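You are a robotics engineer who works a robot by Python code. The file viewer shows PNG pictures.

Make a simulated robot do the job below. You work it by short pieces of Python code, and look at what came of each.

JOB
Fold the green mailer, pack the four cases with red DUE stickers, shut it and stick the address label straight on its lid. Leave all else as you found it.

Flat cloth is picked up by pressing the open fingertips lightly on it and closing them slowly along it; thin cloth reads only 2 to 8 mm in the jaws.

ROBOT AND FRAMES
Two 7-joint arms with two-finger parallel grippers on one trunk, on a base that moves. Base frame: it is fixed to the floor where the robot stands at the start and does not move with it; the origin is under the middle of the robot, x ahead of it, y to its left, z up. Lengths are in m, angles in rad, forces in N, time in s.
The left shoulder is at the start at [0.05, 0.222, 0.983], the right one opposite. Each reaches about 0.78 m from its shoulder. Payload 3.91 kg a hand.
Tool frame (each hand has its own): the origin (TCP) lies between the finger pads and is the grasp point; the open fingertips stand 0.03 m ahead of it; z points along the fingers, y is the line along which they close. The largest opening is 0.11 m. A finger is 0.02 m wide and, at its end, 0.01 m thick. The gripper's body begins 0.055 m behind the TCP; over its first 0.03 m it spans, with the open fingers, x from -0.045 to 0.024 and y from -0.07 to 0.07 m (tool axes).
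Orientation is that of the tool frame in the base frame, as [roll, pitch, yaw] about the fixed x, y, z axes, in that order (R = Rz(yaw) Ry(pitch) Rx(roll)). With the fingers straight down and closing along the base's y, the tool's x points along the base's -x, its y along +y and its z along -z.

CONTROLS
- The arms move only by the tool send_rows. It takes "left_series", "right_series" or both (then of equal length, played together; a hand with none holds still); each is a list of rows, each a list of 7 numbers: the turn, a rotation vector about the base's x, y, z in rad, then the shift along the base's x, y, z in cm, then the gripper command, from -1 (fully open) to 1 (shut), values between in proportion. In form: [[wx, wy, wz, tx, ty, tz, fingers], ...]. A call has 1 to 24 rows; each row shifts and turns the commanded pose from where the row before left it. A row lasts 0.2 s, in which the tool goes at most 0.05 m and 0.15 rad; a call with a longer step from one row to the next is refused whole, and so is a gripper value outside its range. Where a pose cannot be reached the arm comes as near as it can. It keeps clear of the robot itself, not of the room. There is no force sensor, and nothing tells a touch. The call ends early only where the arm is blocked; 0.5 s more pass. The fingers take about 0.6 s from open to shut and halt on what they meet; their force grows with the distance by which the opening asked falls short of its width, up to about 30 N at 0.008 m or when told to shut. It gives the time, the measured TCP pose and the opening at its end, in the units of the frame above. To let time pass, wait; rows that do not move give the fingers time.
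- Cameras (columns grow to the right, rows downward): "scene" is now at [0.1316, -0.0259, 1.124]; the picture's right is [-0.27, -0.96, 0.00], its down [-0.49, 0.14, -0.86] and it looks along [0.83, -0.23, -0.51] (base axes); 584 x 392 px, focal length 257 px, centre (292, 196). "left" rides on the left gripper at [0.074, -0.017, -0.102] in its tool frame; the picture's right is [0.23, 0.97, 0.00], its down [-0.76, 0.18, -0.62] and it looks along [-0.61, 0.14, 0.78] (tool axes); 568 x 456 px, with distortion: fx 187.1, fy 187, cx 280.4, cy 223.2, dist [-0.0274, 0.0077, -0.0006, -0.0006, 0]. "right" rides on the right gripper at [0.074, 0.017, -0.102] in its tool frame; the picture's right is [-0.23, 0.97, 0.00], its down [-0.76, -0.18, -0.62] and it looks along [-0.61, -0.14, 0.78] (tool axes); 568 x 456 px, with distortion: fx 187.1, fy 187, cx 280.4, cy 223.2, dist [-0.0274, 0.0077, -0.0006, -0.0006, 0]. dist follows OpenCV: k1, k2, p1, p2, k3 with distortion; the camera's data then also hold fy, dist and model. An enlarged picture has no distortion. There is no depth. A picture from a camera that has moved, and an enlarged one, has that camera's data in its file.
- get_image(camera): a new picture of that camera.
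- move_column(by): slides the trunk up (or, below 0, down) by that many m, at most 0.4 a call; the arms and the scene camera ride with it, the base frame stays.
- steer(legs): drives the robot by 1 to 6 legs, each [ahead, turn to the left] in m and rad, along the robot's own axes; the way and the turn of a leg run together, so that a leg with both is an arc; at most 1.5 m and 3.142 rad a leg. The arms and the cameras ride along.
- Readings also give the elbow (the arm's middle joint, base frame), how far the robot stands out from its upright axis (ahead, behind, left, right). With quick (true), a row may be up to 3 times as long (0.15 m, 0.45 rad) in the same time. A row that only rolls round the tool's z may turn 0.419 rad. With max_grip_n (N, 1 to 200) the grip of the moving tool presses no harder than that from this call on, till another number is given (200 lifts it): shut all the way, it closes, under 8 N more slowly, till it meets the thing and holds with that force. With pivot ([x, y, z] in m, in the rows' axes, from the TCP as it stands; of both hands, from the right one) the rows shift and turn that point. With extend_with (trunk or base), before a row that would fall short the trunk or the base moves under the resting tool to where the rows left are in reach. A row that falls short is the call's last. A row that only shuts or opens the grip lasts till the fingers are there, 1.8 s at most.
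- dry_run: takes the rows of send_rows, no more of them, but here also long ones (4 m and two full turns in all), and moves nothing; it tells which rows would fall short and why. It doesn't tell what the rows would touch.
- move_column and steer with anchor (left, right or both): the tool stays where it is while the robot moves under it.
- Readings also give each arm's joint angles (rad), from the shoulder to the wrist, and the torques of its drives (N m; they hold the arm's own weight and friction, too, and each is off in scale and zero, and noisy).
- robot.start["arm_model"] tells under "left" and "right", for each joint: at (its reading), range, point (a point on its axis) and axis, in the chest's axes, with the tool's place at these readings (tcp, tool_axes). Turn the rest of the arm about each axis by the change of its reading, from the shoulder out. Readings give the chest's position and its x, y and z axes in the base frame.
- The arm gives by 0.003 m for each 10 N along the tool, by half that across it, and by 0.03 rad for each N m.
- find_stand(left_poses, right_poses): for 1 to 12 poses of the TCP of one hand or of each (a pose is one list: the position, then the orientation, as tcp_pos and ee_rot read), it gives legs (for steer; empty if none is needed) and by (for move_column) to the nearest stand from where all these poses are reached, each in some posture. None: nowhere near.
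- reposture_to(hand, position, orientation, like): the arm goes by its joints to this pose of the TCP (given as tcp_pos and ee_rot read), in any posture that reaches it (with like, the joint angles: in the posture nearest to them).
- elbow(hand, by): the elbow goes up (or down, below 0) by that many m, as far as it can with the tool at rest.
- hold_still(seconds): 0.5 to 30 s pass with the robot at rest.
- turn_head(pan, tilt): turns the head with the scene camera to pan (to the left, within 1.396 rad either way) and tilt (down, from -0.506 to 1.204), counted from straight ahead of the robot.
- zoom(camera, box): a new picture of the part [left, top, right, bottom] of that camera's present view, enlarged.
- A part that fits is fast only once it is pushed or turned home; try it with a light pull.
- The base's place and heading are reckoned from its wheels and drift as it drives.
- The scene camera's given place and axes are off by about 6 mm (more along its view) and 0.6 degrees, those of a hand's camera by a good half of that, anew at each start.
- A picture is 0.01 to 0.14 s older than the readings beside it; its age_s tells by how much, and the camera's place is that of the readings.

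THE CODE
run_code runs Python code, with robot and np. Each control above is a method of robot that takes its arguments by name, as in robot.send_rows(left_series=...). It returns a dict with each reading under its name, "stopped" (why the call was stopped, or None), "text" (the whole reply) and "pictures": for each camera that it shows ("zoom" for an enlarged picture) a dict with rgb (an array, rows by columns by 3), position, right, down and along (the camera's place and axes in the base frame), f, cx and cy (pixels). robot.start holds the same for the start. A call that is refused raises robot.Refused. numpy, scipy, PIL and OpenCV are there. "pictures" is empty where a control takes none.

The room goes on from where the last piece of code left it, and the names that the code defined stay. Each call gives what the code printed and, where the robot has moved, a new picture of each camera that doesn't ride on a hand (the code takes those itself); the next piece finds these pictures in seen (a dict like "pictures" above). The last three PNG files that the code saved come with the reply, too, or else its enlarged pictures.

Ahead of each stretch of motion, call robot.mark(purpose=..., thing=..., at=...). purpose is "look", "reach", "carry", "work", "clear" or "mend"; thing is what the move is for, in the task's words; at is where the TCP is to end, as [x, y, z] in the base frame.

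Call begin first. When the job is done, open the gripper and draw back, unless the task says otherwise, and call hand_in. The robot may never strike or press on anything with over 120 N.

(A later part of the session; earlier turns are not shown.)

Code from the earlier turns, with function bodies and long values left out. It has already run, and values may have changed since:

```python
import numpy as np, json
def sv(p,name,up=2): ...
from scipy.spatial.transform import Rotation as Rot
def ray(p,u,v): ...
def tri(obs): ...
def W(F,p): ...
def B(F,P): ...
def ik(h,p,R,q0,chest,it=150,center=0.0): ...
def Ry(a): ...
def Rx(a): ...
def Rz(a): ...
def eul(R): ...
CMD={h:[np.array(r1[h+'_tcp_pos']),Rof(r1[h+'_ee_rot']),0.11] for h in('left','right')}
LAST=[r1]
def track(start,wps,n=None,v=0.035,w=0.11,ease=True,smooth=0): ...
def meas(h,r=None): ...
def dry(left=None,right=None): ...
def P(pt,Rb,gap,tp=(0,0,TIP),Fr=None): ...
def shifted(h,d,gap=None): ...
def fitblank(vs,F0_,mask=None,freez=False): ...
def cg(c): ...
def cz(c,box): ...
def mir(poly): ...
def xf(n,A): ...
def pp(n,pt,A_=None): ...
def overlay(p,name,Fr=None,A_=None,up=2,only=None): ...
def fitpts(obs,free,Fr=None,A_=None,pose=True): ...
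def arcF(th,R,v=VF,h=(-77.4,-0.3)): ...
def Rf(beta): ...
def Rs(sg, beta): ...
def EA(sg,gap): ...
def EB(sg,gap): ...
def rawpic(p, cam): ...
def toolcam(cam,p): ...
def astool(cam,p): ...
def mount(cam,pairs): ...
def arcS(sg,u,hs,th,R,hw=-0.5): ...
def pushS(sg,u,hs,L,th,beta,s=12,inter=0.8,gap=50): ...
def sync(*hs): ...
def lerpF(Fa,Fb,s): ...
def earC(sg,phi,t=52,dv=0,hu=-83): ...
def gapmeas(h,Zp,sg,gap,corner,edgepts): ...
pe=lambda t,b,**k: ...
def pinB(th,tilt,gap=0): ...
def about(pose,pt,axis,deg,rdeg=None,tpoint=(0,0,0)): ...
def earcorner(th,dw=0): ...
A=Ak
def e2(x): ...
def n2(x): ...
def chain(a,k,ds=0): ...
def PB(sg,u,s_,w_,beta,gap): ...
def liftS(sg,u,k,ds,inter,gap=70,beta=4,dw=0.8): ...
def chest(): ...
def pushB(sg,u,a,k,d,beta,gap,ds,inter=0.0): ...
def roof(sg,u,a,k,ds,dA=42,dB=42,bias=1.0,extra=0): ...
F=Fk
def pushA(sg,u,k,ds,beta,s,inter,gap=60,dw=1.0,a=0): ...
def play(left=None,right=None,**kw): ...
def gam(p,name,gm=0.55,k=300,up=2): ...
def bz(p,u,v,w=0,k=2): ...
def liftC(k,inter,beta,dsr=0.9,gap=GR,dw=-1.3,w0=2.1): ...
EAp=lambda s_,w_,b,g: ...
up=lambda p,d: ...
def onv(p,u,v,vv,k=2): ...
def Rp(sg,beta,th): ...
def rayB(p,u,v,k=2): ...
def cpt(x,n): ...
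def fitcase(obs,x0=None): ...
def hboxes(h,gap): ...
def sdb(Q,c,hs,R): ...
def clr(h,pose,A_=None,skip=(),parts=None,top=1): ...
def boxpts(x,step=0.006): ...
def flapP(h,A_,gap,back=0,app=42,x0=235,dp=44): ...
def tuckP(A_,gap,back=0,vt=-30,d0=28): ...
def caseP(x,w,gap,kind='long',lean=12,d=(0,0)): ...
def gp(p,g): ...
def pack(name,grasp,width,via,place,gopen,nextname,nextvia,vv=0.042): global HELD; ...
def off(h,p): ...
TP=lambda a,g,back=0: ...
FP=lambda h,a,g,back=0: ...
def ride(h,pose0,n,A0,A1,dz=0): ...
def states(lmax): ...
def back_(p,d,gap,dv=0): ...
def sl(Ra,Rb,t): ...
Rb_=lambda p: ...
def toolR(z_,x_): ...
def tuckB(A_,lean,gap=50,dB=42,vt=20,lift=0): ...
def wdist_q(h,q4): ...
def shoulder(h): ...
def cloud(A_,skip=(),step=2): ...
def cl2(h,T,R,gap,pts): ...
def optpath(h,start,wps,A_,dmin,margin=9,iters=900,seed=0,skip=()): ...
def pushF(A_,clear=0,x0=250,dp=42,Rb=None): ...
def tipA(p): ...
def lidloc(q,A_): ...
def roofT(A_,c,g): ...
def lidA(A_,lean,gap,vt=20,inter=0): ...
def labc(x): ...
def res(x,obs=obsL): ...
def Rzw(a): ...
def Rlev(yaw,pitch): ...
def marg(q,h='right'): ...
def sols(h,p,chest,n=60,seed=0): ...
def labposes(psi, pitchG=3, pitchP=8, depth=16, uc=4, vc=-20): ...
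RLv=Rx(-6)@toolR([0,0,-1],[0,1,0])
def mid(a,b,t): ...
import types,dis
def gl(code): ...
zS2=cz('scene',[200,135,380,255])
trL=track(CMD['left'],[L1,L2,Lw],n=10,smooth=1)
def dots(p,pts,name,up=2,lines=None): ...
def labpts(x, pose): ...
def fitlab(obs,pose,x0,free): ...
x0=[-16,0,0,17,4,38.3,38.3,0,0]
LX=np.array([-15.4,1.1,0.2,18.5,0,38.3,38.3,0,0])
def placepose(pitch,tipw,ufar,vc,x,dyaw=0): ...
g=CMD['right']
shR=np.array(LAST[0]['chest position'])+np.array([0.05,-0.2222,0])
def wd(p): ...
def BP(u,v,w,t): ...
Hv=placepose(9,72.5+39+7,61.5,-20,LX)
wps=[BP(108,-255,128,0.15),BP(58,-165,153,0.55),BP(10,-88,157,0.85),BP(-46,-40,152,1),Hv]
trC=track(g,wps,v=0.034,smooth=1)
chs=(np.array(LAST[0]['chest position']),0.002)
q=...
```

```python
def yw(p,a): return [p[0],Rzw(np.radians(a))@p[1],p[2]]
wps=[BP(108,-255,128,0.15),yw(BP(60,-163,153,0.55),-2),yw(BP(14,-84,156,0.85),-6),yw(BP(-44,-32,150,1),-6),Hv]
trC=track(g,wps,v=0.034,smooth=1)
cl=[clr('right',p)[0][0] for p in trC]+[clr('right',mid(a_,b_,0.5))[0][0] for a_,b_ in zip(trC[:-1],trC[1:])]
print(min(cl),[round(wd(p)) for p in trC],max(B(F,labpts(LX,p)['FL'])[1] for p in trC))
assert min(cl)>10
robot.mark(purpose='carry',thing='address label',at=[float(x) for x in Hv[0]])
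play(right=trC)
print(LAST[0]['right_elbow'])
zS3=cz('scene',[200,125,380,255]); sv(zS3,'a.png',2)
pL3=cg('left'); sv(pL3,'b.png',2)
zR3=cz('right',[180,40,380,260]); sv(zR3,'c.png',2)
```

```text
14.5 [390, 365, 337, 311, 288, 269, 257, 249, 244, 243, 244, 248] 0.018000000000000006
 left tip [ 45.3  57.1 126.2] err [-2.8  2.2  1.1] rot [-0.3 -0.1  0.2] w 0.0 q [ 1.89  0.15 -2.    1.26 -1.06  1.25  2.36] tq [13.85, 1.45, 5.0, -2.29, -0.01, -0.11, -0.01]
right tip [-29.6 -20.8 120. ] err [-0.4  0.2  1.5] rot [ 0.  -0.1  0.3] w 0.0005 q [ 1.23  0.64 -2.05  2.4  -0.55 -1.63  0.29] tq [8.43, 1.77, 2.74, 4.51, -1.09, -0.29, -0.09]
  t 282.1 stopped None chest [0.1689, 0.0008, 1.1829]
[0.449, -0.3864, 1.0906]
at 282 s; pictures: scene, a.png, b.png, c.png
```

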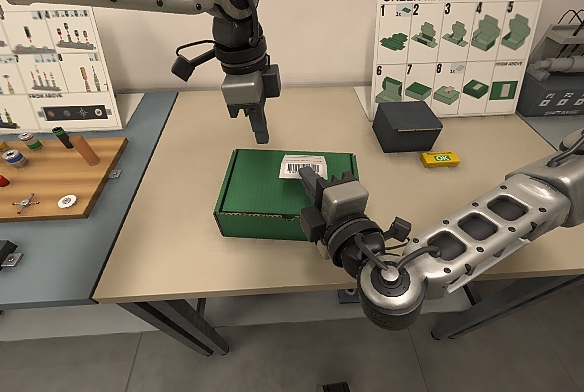

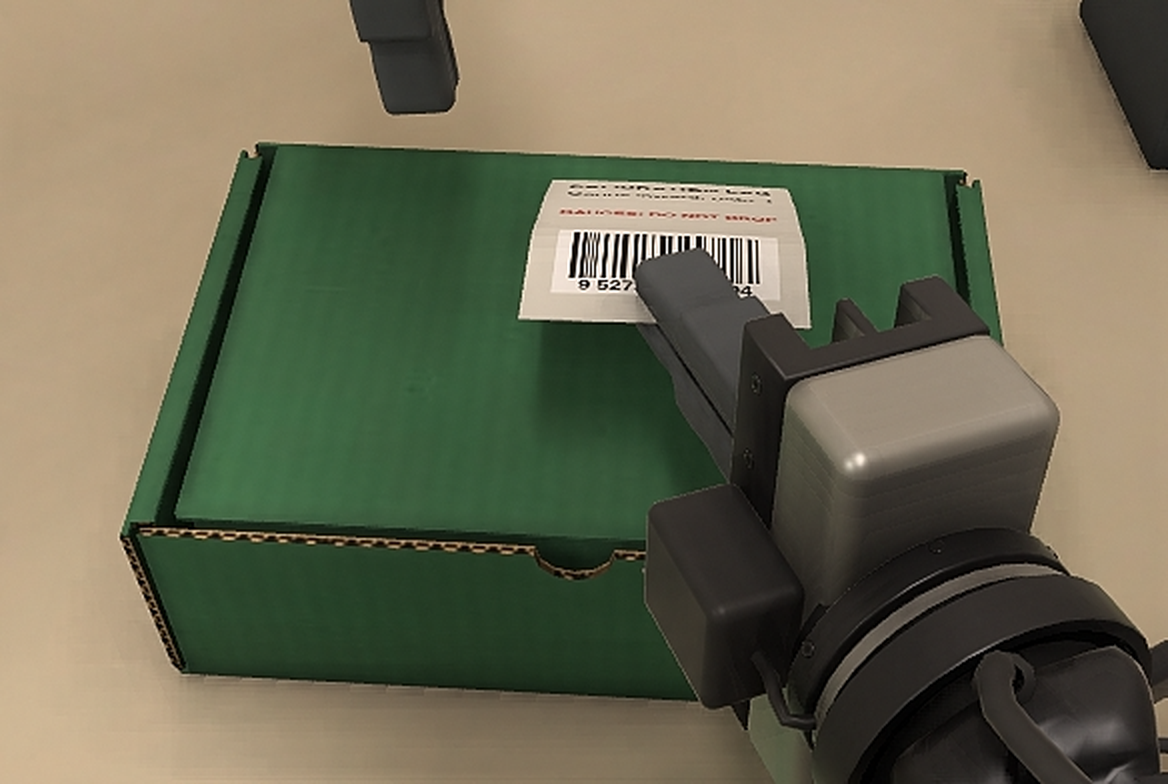

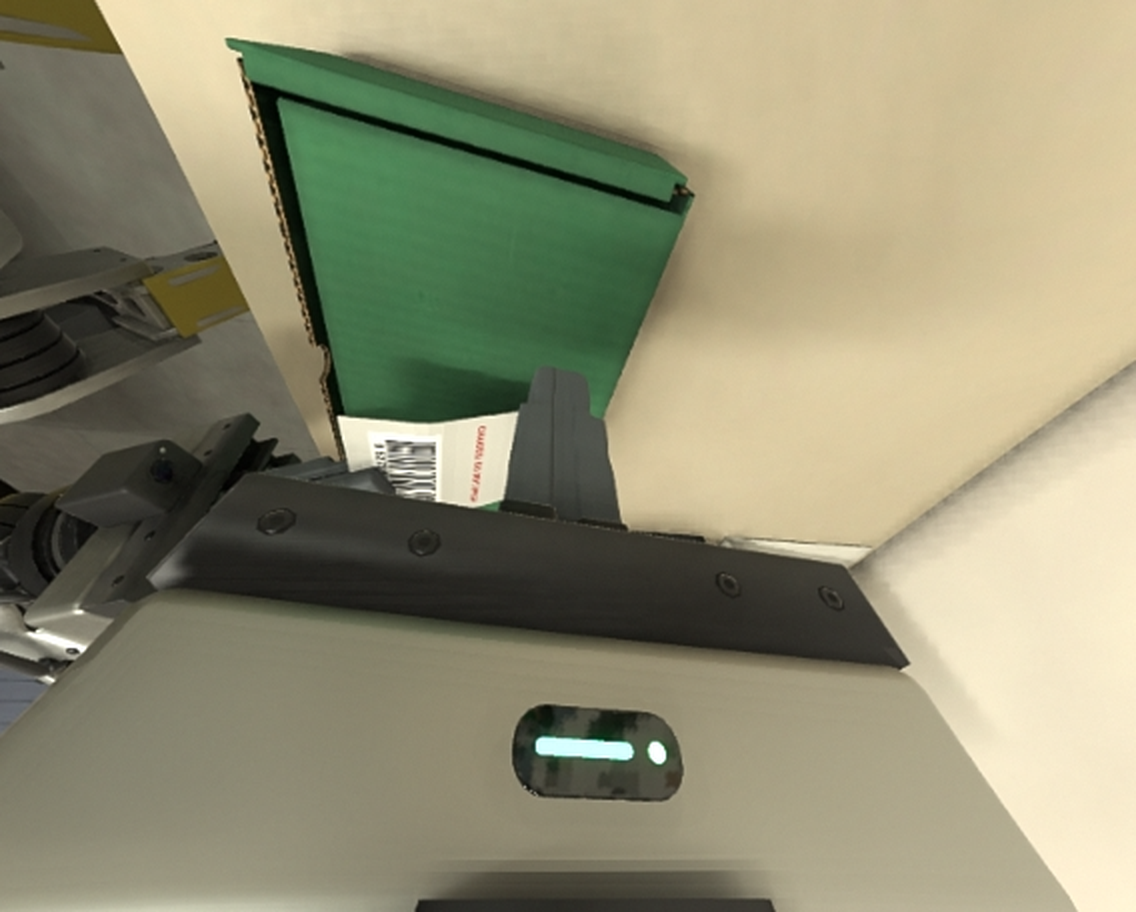

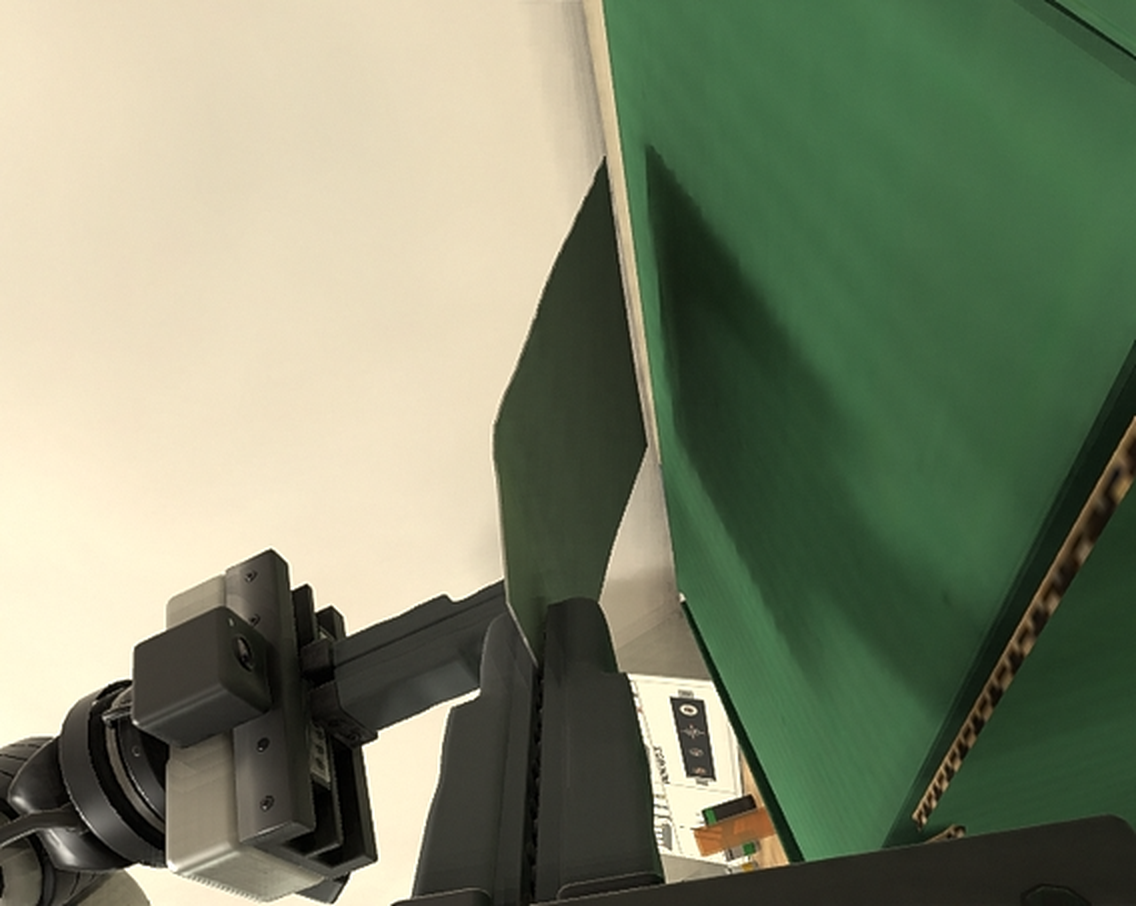

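```python
def bb(X): return np.round(B(F,X)*1000,1)
for nm,ob in {'lidFL':[(zS3,177/2,516/2),(pL3,276/2,97/2)],'lidBL':[(zS3,276/2,145/2),(pL3,683/2,213/2)],
              'wallFL':[(zS3,122/2,536/2),(pL3,241/2,50/2)],
              'labFL':[(zS3,518/2,319/2),(pL3,337/2,415/2)],
              'labBR':[(zS3,788/2,189/2),(zR3,604/2,157/2)],'labBL':[(zS3,553/2,181/2),(zR3,647/2,445/2)],'labFR':[(zS3,810/2,328/2),(zR3,506/2,605/2)]}.items():
    X,e=tri(ob); print(nm,bb(X),e)
def ang(a,b): d=np.array(b)-np.array(a); return round(float(np.degrees(np.arctan2(d[0],-d[1]))),2)
print('back edge',bz(zS3,276,145,73),bz(zS3,946,170,73),ang(bz(zS3,276,145,73),bz(zS3,946,170,73)))
a_,b_=bz(zS2,147,492,72),bz(zS2,1015,536,72); print('lid front',a_,b_,ang(a_,b_))
a_,b_=bz(zS3,518,319,121),bz(zS3,810,328,121); print('label near',a_,b_,ang(a_,b_))
a_,b_=bz(zS3,553,181,79),bz(zS3,788,189,79); print('label far',a_,b_,ang(a_,b_))
mH=meas('right')
x,e=fitlab([(zR3,'BR',604,157),(zR3,'BL',647,445),(zR3,'FR',506,605),(zR3,'1R',494,428)],mH,x0,[0,1,2,3,4]); print(np.round(x,1),e)
print({k:bb(v) for k,v in labpts(x,mH).items()})
# right camera: lid's back edge and front edge heights
for uu,vv,U in ((603,0,84),(680,595,84)):
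    o_,d_=ray(zR3,uu/2,vv/2); ob_=B(F,o_)*1000; db=F['R'].T@d_; print('back edge seen at',np.round(ob_+db*(U-ob_[0])/db[0],1))
for uu,vv,U in ((1136,338,-68),(888,845,-68)):
    o_,d_=ray(zR3,uu/2,vv/2); ob_=B(F,o_)*1000; db=F['R'].T@d_; print('front edge seen at',np.round(ob_+db*(U-ob_[0])/db[0],1))
for uu,vv,U in ((1136,440,-80.5),(922,822,-80.5)):
    o_,d_=ray(zR3,uu/2,vv/2); ob_=B(F,o_)*1000; db=F['R'].T@d_; print('front wall seen at',np.round(ob_+db*(U-ob_[0])/db[0],1))
```

```text
lidFL [-72.  114.4  69.1] [0.0029, 0.0029]
lidBL [ 81.6 115.3  72.6] [0.0027, 0.0027]
wallFL [-79.9 125.8  70.3] [0.0011, 0.0011]
labFL [-44.5  18.4 124.2] [0.0028, 0.0028]
labBR [ 62.4 -58.8  79.6] [0.0015, 0.0015]
labBL [61.2 17.4 79.8] [0.0014, 0.0014]
labFR [-42.4 -58.8 124.7] [0.0012, 0.0012]
back edge [ 83.3 113.3  73. ] [  84.3 -113.6   73. ] 0.25
lid front [-73.2 110.4  72. ] [ -73.3 -111.5   72. ] -0.03
label near [-38.9  16.9 121. ] [-37.4 -60.1 121. ] 1.12
label far [63.9 16.8 79. ] [ 64.7 -59.9  79. ] 0.6
[-18.   -2.9   0.7  20.3   0.   38.3  38.3   0.    0. ] [0.6 0.5 1.  0.9]
{'FL': array([-47.8,  14.2, 122.9]), 'FR': array([-46.8, -61.8, 122.8]), 'FM': array([-47.3, -23.8, 122.8]), '1L': array([-10. ,  14.7, 117. ]), '1R': array([ -9. , -61.2, 116.8]), '1M': array([ -9.5, -23.3, 116.9]), '2L': array([23.5, 15.2, 98.3]), '2R': array([ 24.5, -60.8,  98.2]), '2M': array([ 24. , -22.8,  98.2]), 'BL': array([57. , 15.7, 79.6]), 'BR': array([ 58. , -60.3,  79.5]), 'BM': array([ 57.5, -22.3,  79.5])}
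back edge seen at [ 84.  -73.8  69.8]
back edge seen at [ 84.  125.7  69.5]
front edge seen at [-68.  -93.5  60.9]
front edge seen at [-68.   46.8  59.1]
front wall seen at [-80.5 -96.6  69.8]
front wall seen at [-80.5 -10.7  68.4]
at 282 s; pictures: none, as the robot has not moved
```

```python
h0=CMD['right']; tip0=B(F,h0[0]+h0[1][:,2]*0.026)*1000; print(tip0)
Rn=Rzw(np.radians(-0.6))@h0[1]
def Rtip(u,v,w,gap=0,R_=None):
    R_=Rn if R_ is None else R_
    return [W(F,np.array([u,v,w])/1000)-R_[:,2]*0.026,R_,gap/1000]
trD=[]
for w_ in (115,108,100,93,87,83,81):
    ph=np.arcsin(min(0.487,(w_+1.5-3.6-69)/76.7))
    trD.append(Rtip(tip0[0]+0.5-76.7*(np.cos(ph)-np.cos(np.arcsin(0.487))),tip0[1]+1,w_))
for p in trD: print(bb(p[0]+p[1][:,2]*0.026),clr('right',p))
RLp=Rx(-2)@toolR([0,0,-1],[0,1,0])
trL=track(CMD['left'],[P((46,10,120),sl(RLv,RLp,0.6),0),P((45,-17,106),RLp,0),P((45,-18,88),RLp,0)],n=7,smooth=1)
trL+= [P((45,-18,w_),RLp,0) for w_ in (79,73,69.5)]
dry(left=trL,right=trD+[trD[-1]]*3)
```

```text
[-29.1557 -21.1537 118.5   ]
[-28.7 -20.2 115. ] [(20.2, 'palm', 'front')]
[-28.9 -20.2 108. ] [(19.3, 'palm', 'front')]
[-32.7 -20.2 100. ] [(16.1, 'F+', 'lid')]
[-35.2 -20.2  93. ] [(9.3, 'F+', 'lid')]
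[-36.7 -20.2  87. ] [(3.2, 'F+', 'lid')]
[-37.4 -20.2  83. ] [(-0.5, 'F+', 'lid')]
[-37.7 -20.2  81. ] [(-2.2, 'F+', 'lid')]
Traceback (most recent call last):
  File "code187", line 12, in <module>
    trL=track(CMD['left'],[P((46,10,120),sl(RLv,RLp,0.6),0),P((45,-17,106),RLp,0),P((45,-18,88),RLp,0)],n=7,smooth=1)
  File "code13", line 15, in track
    d=np.array([max(np.linalg.norm(b[0]-a[0])/v,ang(a[1],b[1])/w,abs(a[2]-b[2])/0.04,1e-3) for a,b in zip(ps,ps[1:])])
                                                ~~~^^^^^^^^^^^
  File "code186", line 7, in ang
    def ang(a,b): d=np.array(b)-np.array(a); return round(float(np.degrees(np.arctan2(d[0],-d[1]))),2)
                                                          ~~~~~^^^^^^^^^^^^^^^^^^^^^^^^^^^^^^^^^^^^
TypeError: only length-1 arrays can be converted to Python scalars
at 282 s; pictures: none, as the robot has not moved
```

```python
ang2=ang
def ang(Ra,Rb): return float(np.linalg.norm(Rot.from_matrix(Rb@Ra.T).as_rotvec()))
mine={'ang2','bb','yw','wd','BP','dots','g','x','e','a','b','X','Cc','LX','Hv','h0','Rn','Rtip','wps','cl','c1','c2','p1','p2','tr','x0','oR','oS','ob','shR','chs','gl','tip0','ph','labpts','fitlab','placepose','ang','mid'}
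for n_,f_ in list(globals().items()):
    if isinstance(f_,types.FunctionType) and f_.__code__.co_filename.startswith('code') and int(f_.__code__.co_filename[4:])<158:
        x_=gl(f_.__code__)&mine
        if x_: print(n_,x_)
trD[-2]=Rtip(-37.2,-20.2,84); trD[-1]=Rtip(-37.5,-20.2,82)
RLp=Rx(-2)@toolR([0,0,-1],[0,1,0])
trL=track(CMD['left'],[P((46,10,120),sl(RLv,RLp,0.6),0),P((45,-17,106),RLp,0),P((45,-18,88),RLp,0)],n=7,smooth=1)
trL+= [P((45,-18,w_),RLp,0) for w_ in (79,73,69.5)]
for p in trL: print(bb(p[0]+p[1][:,2]*0.026))
dry(left=trL,right=trD+[trD[-1]]*3)
```

```text
track {'ang'}
play {'mid', 'ang'}
optpath {'ang'}
[ 47.6  45.7 124. ]
[ 47.   32.2 122.5]
[ 46.3  16.8 119.9]
[ 45.7   2.  115.2]
[ 45.3 -10.  107. ]
[ 45.  -16.3  96.7]
[ 45. -18.  88.]
[ 45. -18.  79.]
[ 45. -18.  73.]
[ 45.  -18.   69.5]
every row is in reach
at 282 s; pictures: scene
```

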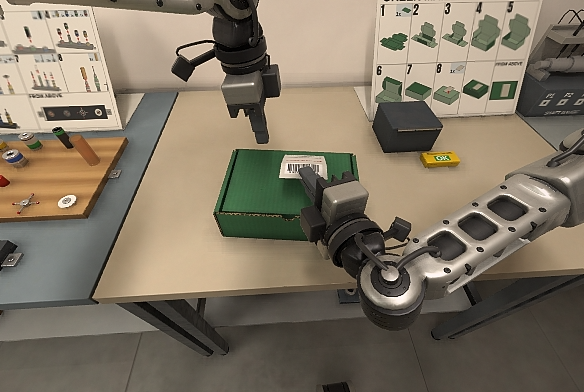

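```python
robot.mark(purpose='carry',thing='address label onto the lid',at=[float(x) for x in trD[-1][0]])
play(left=trL[:7],right=trD)
zS4=cz('scene',[200,125,380,255]); sv(zS4,'a.png',2)
zL4=cz('left',[110,40,380,260]); sv(zL4,'b.png',2)
zR4=cz('right',[180,40,380,260]); sv(zR4,'c.png',2)
```

```text
left tip [ 44.4 -15.8  88.2] err [-0.6  2.2  0.2] rot [-0.1  0.   0.2] w 0.0 q [ 1.82 -0.11 -2.02  1.1  -1.09  1.25  2.46] tq [13.49, 0.81, 4.63, -2.38, -0.08, -0.13, -0.04]
right tip [-37.7 -19.4  81.8] err [-0.2  0.7 -0.2] rot [-0.2 -0.2  0.3] w 0.0005 q [ 1.15  0.6  -2.11  2.32 -0.64 -1.65  0.34] tq [7.48, 0.96, 2.57, 4.66, -1.18, -0.35, -0.1]
  t 283.9 stopped None chest [0.1688, 0.0021, 1.1821]
at 284 s; pictures: scene, a.png, b.png, c.png
```

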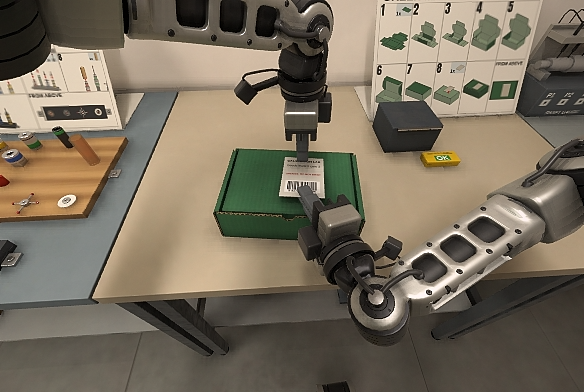

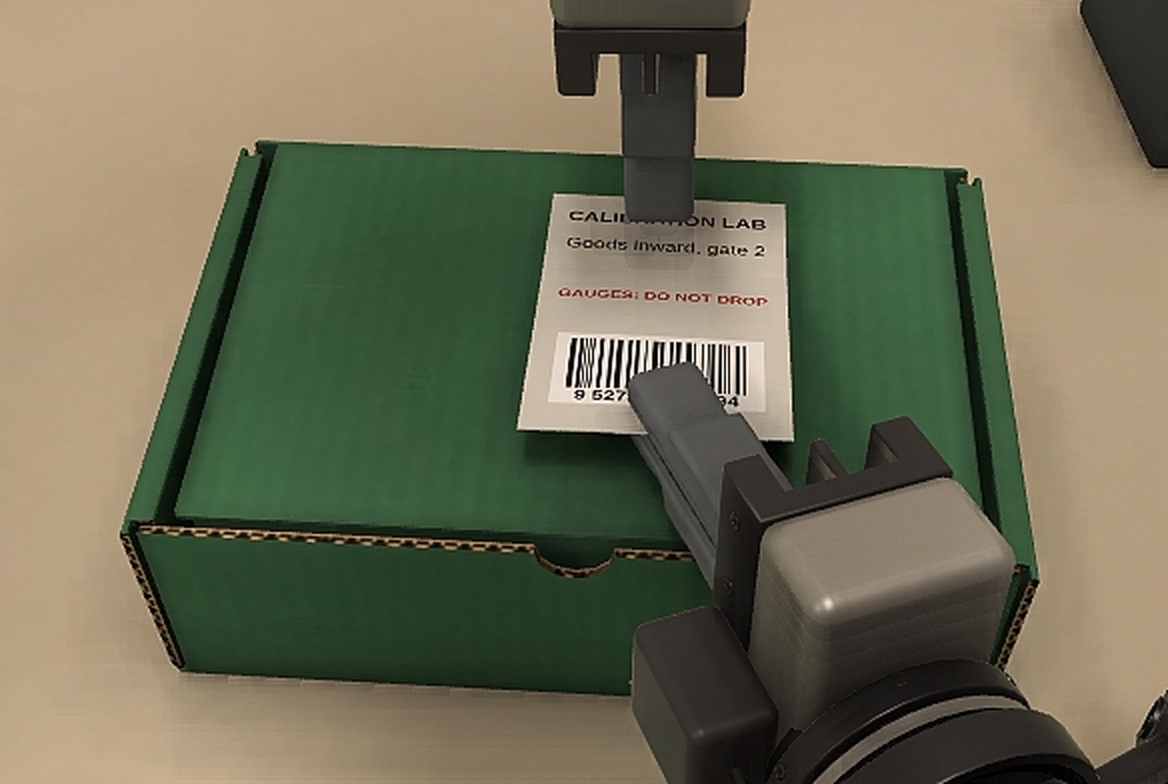

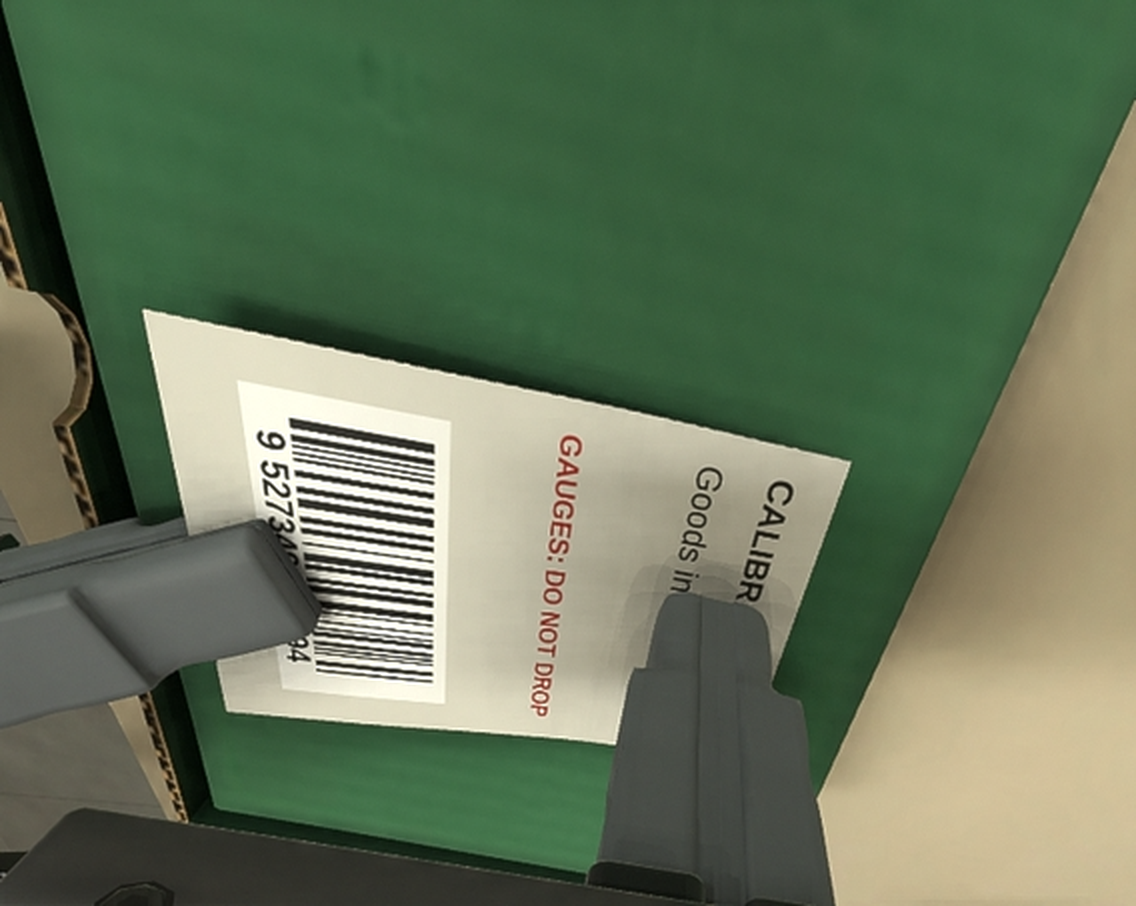

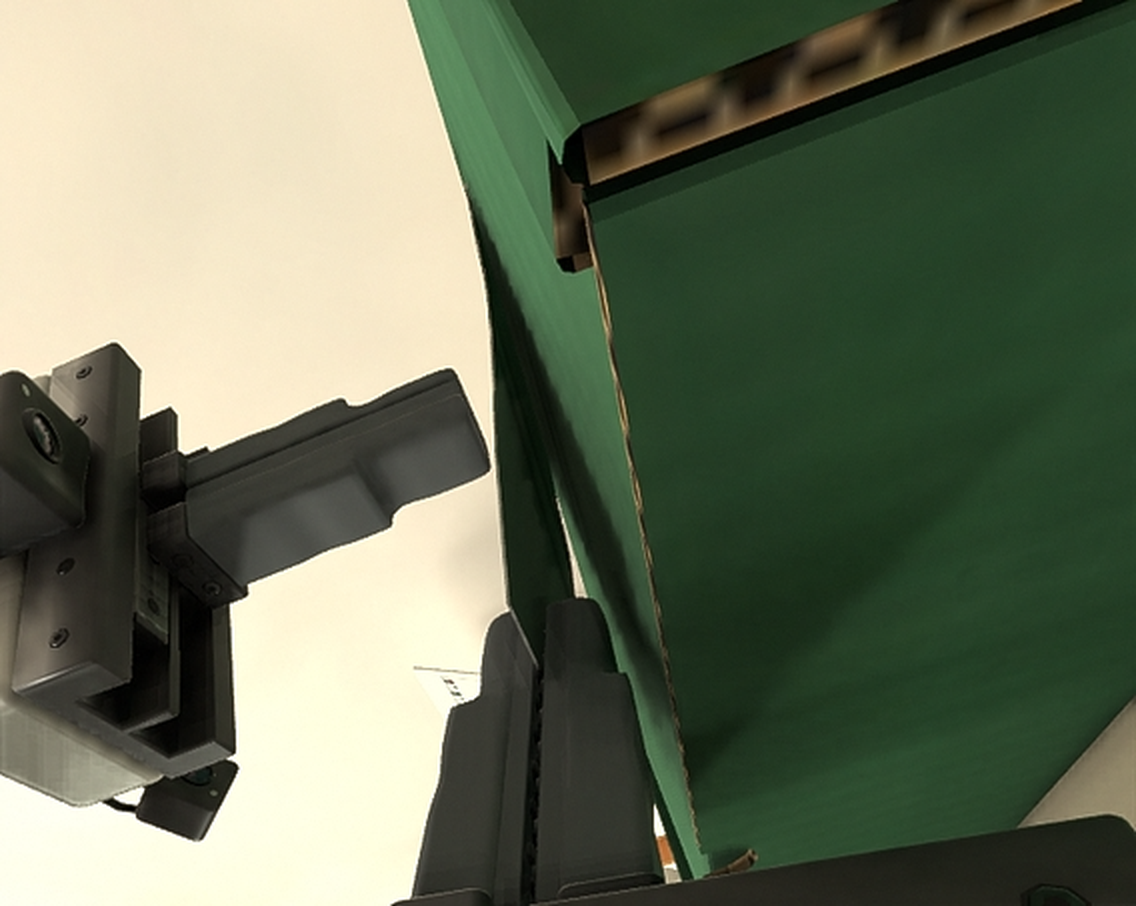

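```python
a_,b_=bz(zS4,554,194,72.5),bz(zS4,785,204,72.5); print('label far',a_,b_,ang2(a_,b_))
a_,b_=bz(zS4,276,143,73),bz(zS4,946,168,73); print('back edge',a_,b_,ang2(a_,b_))
a_,b_=bz(zS4,517,429,86),bz(zS4,793,441,86); print('label near',a_,b_,ang2(a_,b_))
a_,b_=bz(zL4,851,462,72.5),bz(zL4,776,685,72.5); print('L label far',a_,b_,ang2(a_,b_))
a_,b_=bz(zL4,1135,101,73),bz(zL4,820,793,73); print('L back edge',a_,b_,ang2(a_,b_))
for nm,ob in {'FL':[(zS4,517/2,429/2),(zL4,143/2,310/2)],'FR':[(zS4,793/2,441/2),(zL4,227/2,711/2)],'BL':[(zS4,554/2,194/2),(zL4,851/2,462/2)]}.items(): print(nm,bb(tri(ob)[0]))
```

```text
label far [63.8 16.7 72.5] [ 63.5 -59.4  72.5] -0.23
back edge [ 83.2 113.1  73. ] [  84.1 -113.4   73. ] 0.23
label near [-48.5  17.7  86. ] [-48.2 -58.6  86. ] 0.23
L label far [60.9 20.1 72.5] [ 61.7 -31.2  72.5] 0.89
L back edge [82.  76.8 73. ] [ 82.1 -60.5  73. ] 0.04
FL [-50.6  19.3  87.6]
FR [-51.5 -56.7  88.1]
BL [61.8 18.3 72.8]
at 284 s; pictures: none, as the robot has not moved
```

```python
robot.mark(purpose='work',thing='address label: press the far end on',at=[float(x) for x in trL[-1][0]])
play(left=[P((44,-19,w_),RLp,0) for w_ in (80,74,71,69.5)])
zL5=cz('left',[110,40,380,260]); sv(zL5,'b.png',2)
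zR5=cz('right',[180,40,380,260]); sv(zR5,'c.png',2)
```

```text
left tip [ 42.  -16.8  73.7] err [-2.1  2.3  4.2] rot [-0.2 -0.1  0.2] w 0.0 q [ 1.79 -0.12 -2.04  1.1  -1.11  1.22  2.46] tq [10.64, -0.05, 2.72, -2.11, -0.23, -0.46, 0.03]
right tip [-37.7 -19.2  82.1] err [-0.1  0.9  0.1] rot [-0.2 -0.2  0.3] w 0.0005 q [ 1.15  0.6  -2.11  2.32 -0.64 -1.65  0.34] tq [8.02, 1.41, 2.51, 5.19, -1.22, -0.28, -0.06]
  t 284.8 stopped None chest [0.1683, 0.0022, 1.1822]
at 285 s; pictures: scene, b.png, c.png
```

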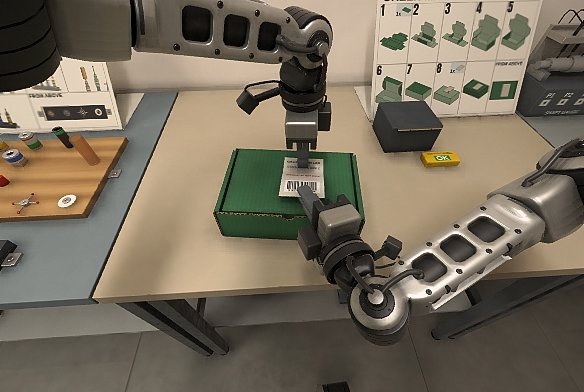

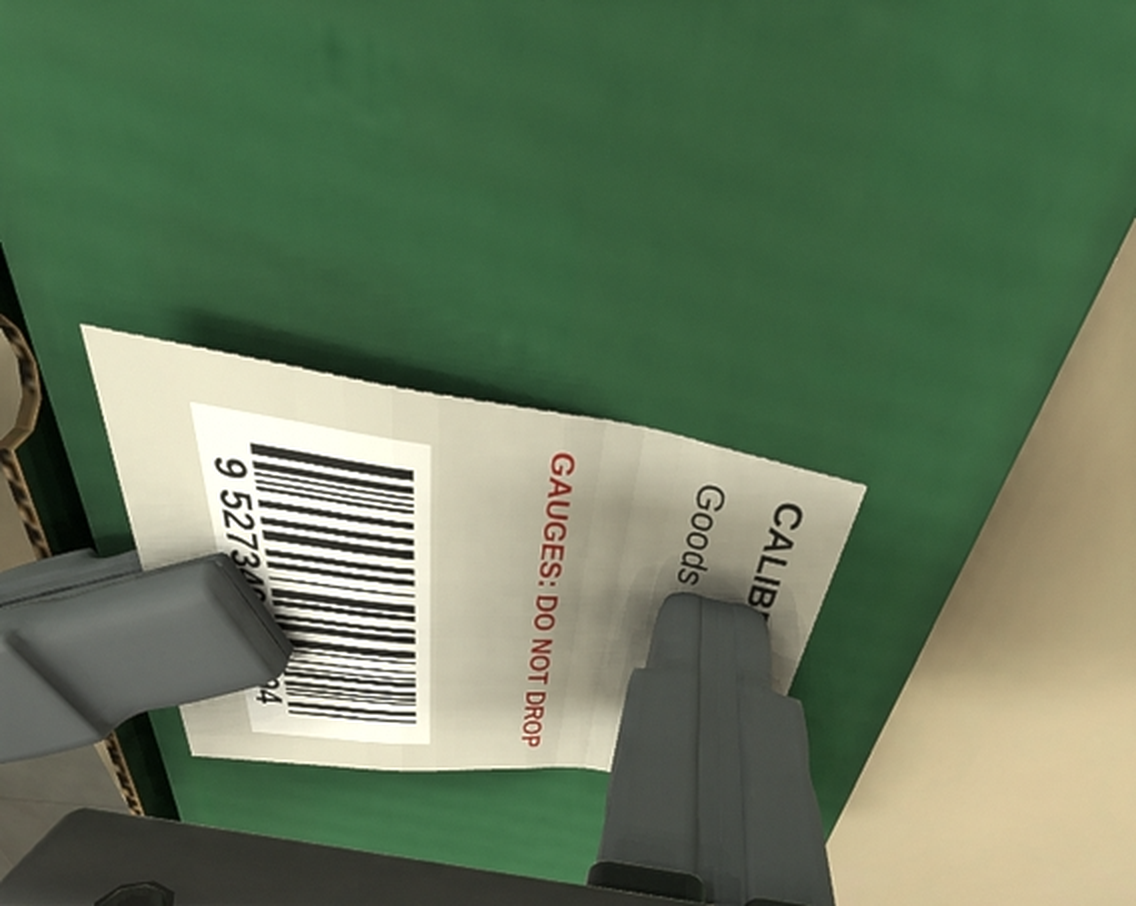

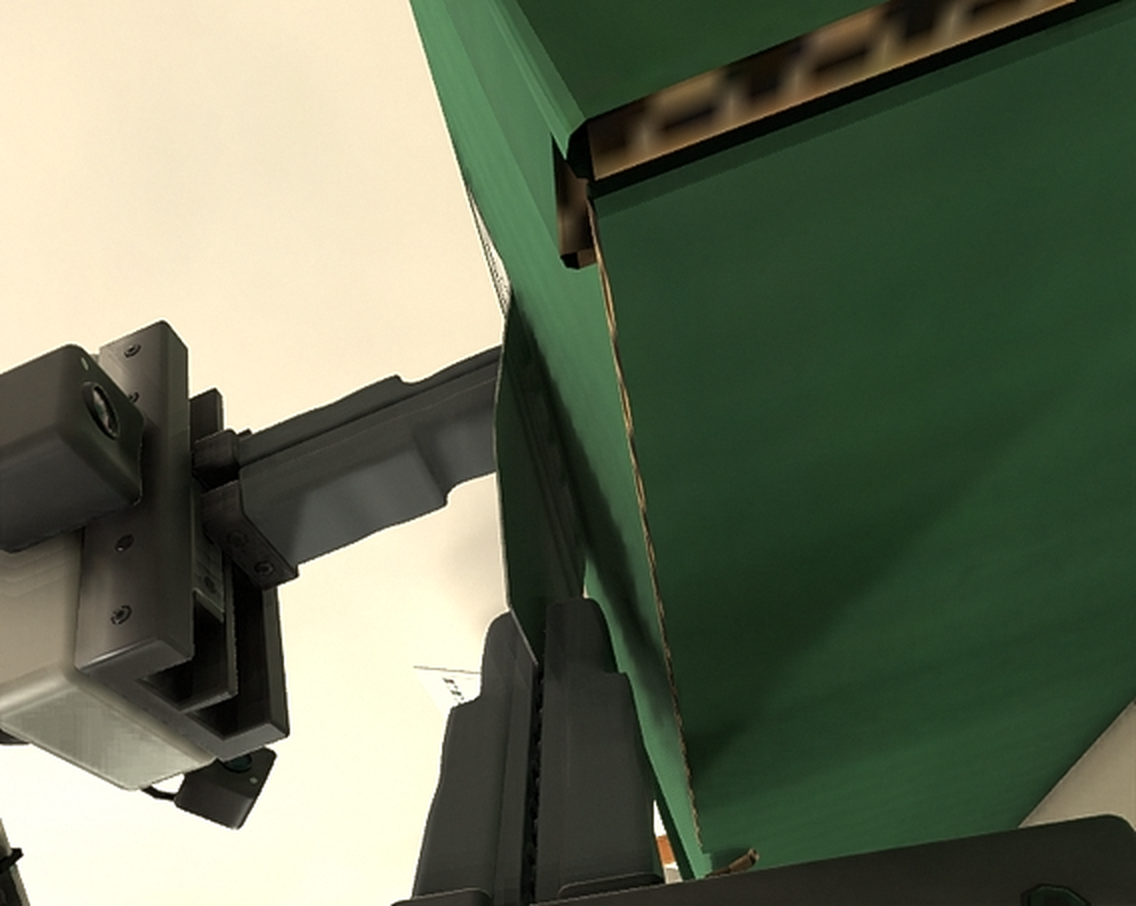

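```python
print(bb(CMD['right'][0]+CMD['right'][1][:,2]*0.026))
A.update(lid=95.5)
o1=Rtip(-37.5,-20.2,85.5,7)
o2=Rtip(-50,-23,86.5,7); o3=Rtip(-66,-27,89,7); o4=Rtip(-76,-30,98,10)
def RT(pitch,psi_): return F['R']@Rz(psi_)@Ry(pitch)@Rlev(0,0)
best=None
cands={'a':[Rtip(-68,-45,125,25,RT(22,20)),Rtip(-35,-100,150,45,RT(36,15)),Rtip(0,-165,160,65,RT(45,12)),Rtip(15,-225,160,80,RT(50,10))],
       'b':[Rtip(-70,-35,122,25,RT(25,15)),Rtip(-40,-70,140,45,RT(42,8)),Rtip(-10,-140,150,65,RT(55,5)),Rtip(0,-215,155,80,RT(60,5))]}
for k,w_ in cands.items():
    t_=track(o4,w_,v=0.035,w=0.12,smooth=1)
    print(k,len(t_),[round(wd(p)) for p in [o3,o4]+t_]); print([clr('right',p)[0] for p in t_])
    dry(right=[o1,o2,o3,o4]+t_)
```

```text
[-37.5 -20.2  82. ]
a 10 [250, 238, 226, 209, 193, 182, 181, 187, 199, 213, 224, 231]
[(16.1, 'f+', 'front'), (23.0, 'f+', 'front'), (31.8, 'f+', 'front'), (41.4, 'f+', 'front'), (45.8, 'f+', 'stR'), (50.6, 'f+', 'stR'), (59.8, 'f+', 'soR'), (77.9, 'f+', 'soR'), (97.2, 'f+', 'soR'), (112.3, 'f+', 'soR')]
right hand would fall short: row 6, 7, 8, 9, 10, 11, 12, 13, 14 (row 6: joint 4 at its end (1 is at the shoulder); short by 0.009 m and 0.07 rad; another posture of the arm reaches the last pose; with extend_with the robot looks for a place from which the rows are in reach)
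b 11 [250, 238, 229, 218, 210, 206, 208, 215, 221, 233, 238, 243, 247]
[(14.5, 'f+', 'front'), (19.3, 'f+', 'front'), (25.7, 'f+', 'front'), (31.6, 'f+', 'front'), (38.0, 'f+', 'front'), (45.4, 'f+', 'front'), (44.9, 'f+', 'stR'), (50.4, 'f+', 'stR'), (65.4, 'f+', 'soR'), (85.8, 'f+', 'soR'), (102.4, 'f+', 'soR')]
right hand would fall short: row 7, 8, 9, 10, 11, 12, 13, 14, 15 (row 7: joint 4 at its end (1 is at the shoulder); short by 0.013 m and 0.122 rad; another posture of the arm reaches the last pose; with extend_with the robot looks for a place from which the rows are in reach)
at 285 s; pictures: scene
```

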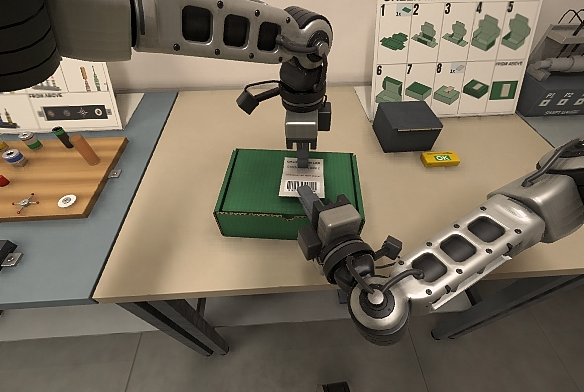

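```python
o2=Rtip(-48,-21,86.5,7); o3=Rtip(-63,-22,89,7,Rzw(np.radians(-3))@Rn); o4=Rtip(-77,-22,94,8,Rzw(np.radians(-7))@Rn); o5=Rtip(-84,-22,97,9,Rzw(np.radians(-9))@Rn)
print([round(wd(p)) for p in (o1,o2,o3,o4,o5)],[clr('right',p)[0] for p in (o1,o2,o3,o4,o5)])
dry(right=[o1,o2,o3,o4,o5])
robot.mark(purpose='clear',thing='address label',at=[float(x) for x in o5[0]])
play(right=[o1,o1,o2,o3,o4,o5])
zS6=cz('scene',[200,125,380,255]); sv(zS6,'a.png',2)
zL6=cz('left',[110,40,380,260]); sv(zL6,'b.png',2)
zR6=cz('right',[180,40,380,260]); sv(zR6,'c.png',2)
```

```text
[268, 262, 258, 256, 256] [(0.6, 'F+', 'front'), (-0.0, 'F+', 'front'), (5.0, 'f+', 'front'), (7.2, 'f+', 'front'), (10.5, 'f+', 'front')]
every row is in reach
 left tip [ 41.9 -17.1  73.5] err [-2.2  2.   4. ] rot [-0.1 -0.1  0.2] w 0.0 q [ 1.79 -0.12 -2.04  1.1  -1.11  1.22  2.47] tq [11.49, 0.98, 3.18, -1.64, -0.14, -0.24, -0.02]
right tip [-85.9 -21.4  99. ] err [-1.8  0.5  2.1] rot [0.5 0.4 0.1] w 0.0091 q [ 0.86  0.47 -1.92  2.38 -0.77 -1.93  0.07] tq [6.92, 1.05, 1.95, 5.46, -1.15, -0.11, -0.09]
  t 286.6 stopped None chest [0.1682, -0.0002, 1.1806]
at 287 s; pictures: scene, a.png, b.png, c.png
```

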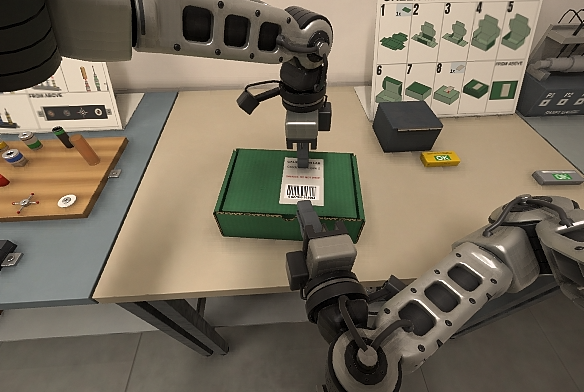

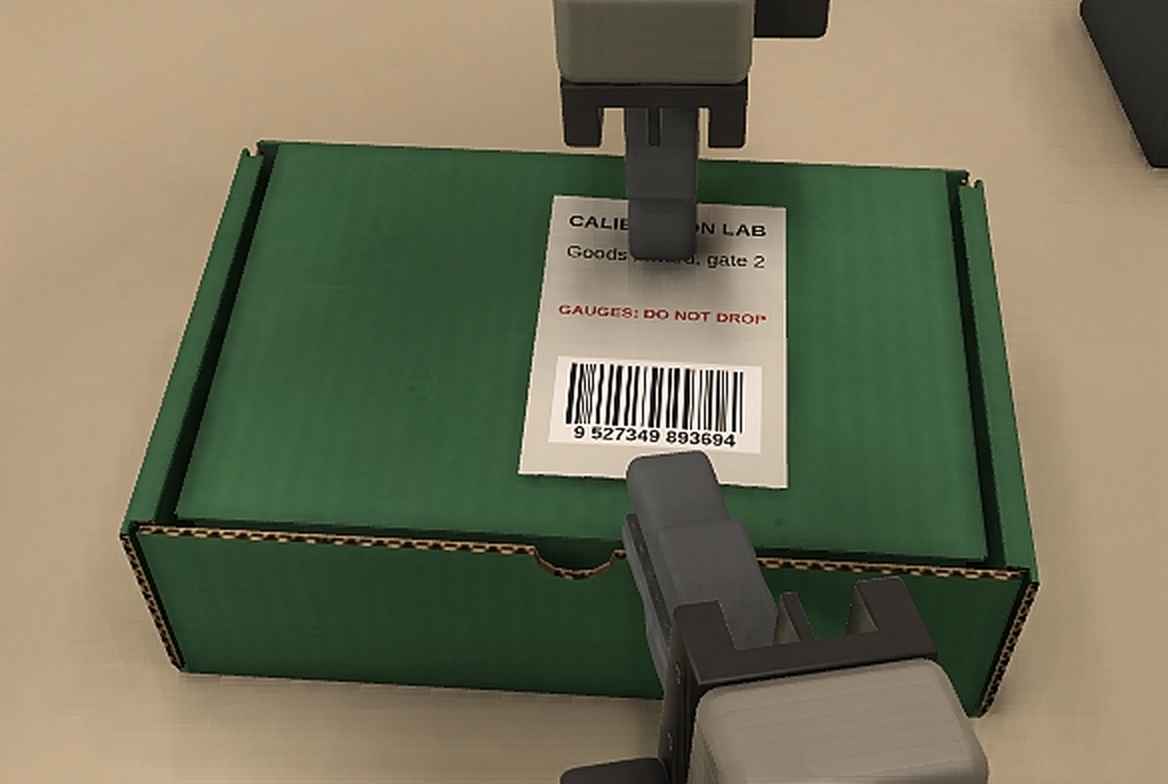

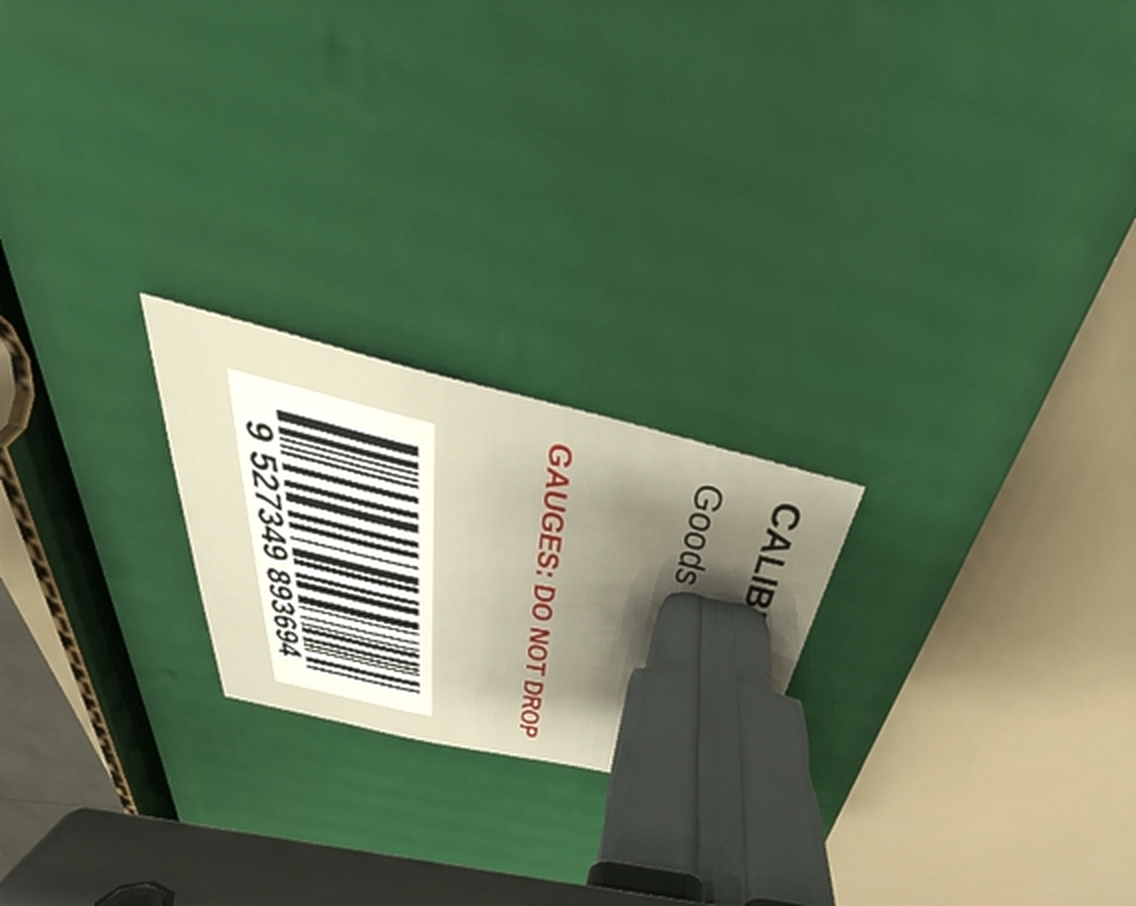

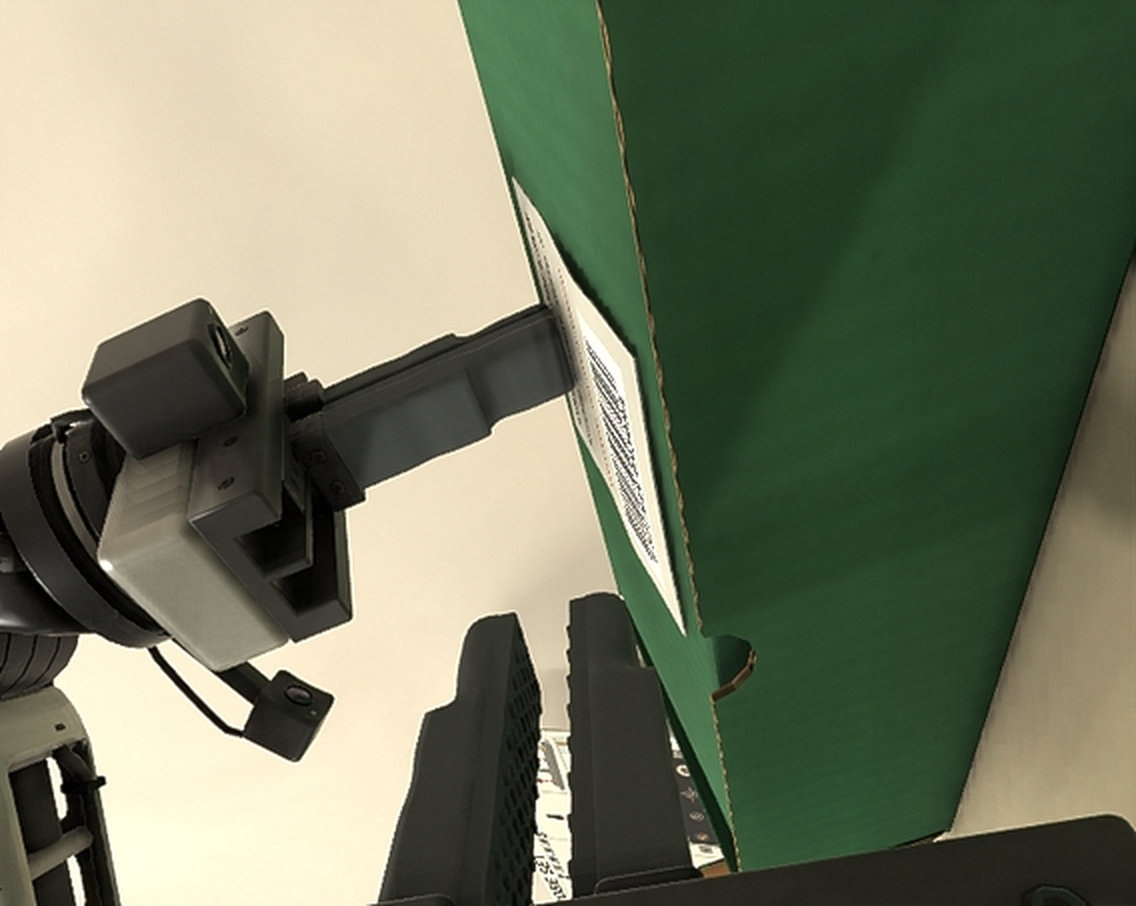

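```python
def Lp_(u,w,v=-19): return P((u,v,w),RLp,0)
tr=[Lp_(44,76),Lp_(38,83),Lp_(22,85),Lp_(8,82),Lp_(5,75),Lp_(5,70.5),Lp_(5,68.3)]
robot.mark(purpose='work',thing='address label: press the middle on',at=[float(x) for x in tr[-1][0]])
play(left=tr)
zL7=cz('left',[150,60,420,280]); sv(zL7,'b.png',2)
zR7=cz('right',[220,40,360,220]); sv(zR7,'c.png',2)
```

```text
left tip [  2.7 -17.   72.1] err [-2.4  2.1  3.8] rot [-0.2 -0.2  0.2] w 0.0 q [ 1.85 -0.05 -2.05  1.34 -1.13  1.15  2.61] tq [10.61, 0.29, 3.32, -1.78, -0.03, -0.02, 0.06]
right tip [-85.8 -21.4  99.1] err [-1.7  0.5  2.2] rot [0.4 0.3 0.1] w 0.0091 q [ 0.86  0.47 -1.92  2.38 -0.77 -1.93  0.08] tq [5.93, 0.52, 2.04, 5.42, -1.14, -0.16, -0.08]
  t 288.2 stopped None chest [0.1681, -0.0002, 1.1807]
at 288 s; pictures: scene, b.png, c.png
```

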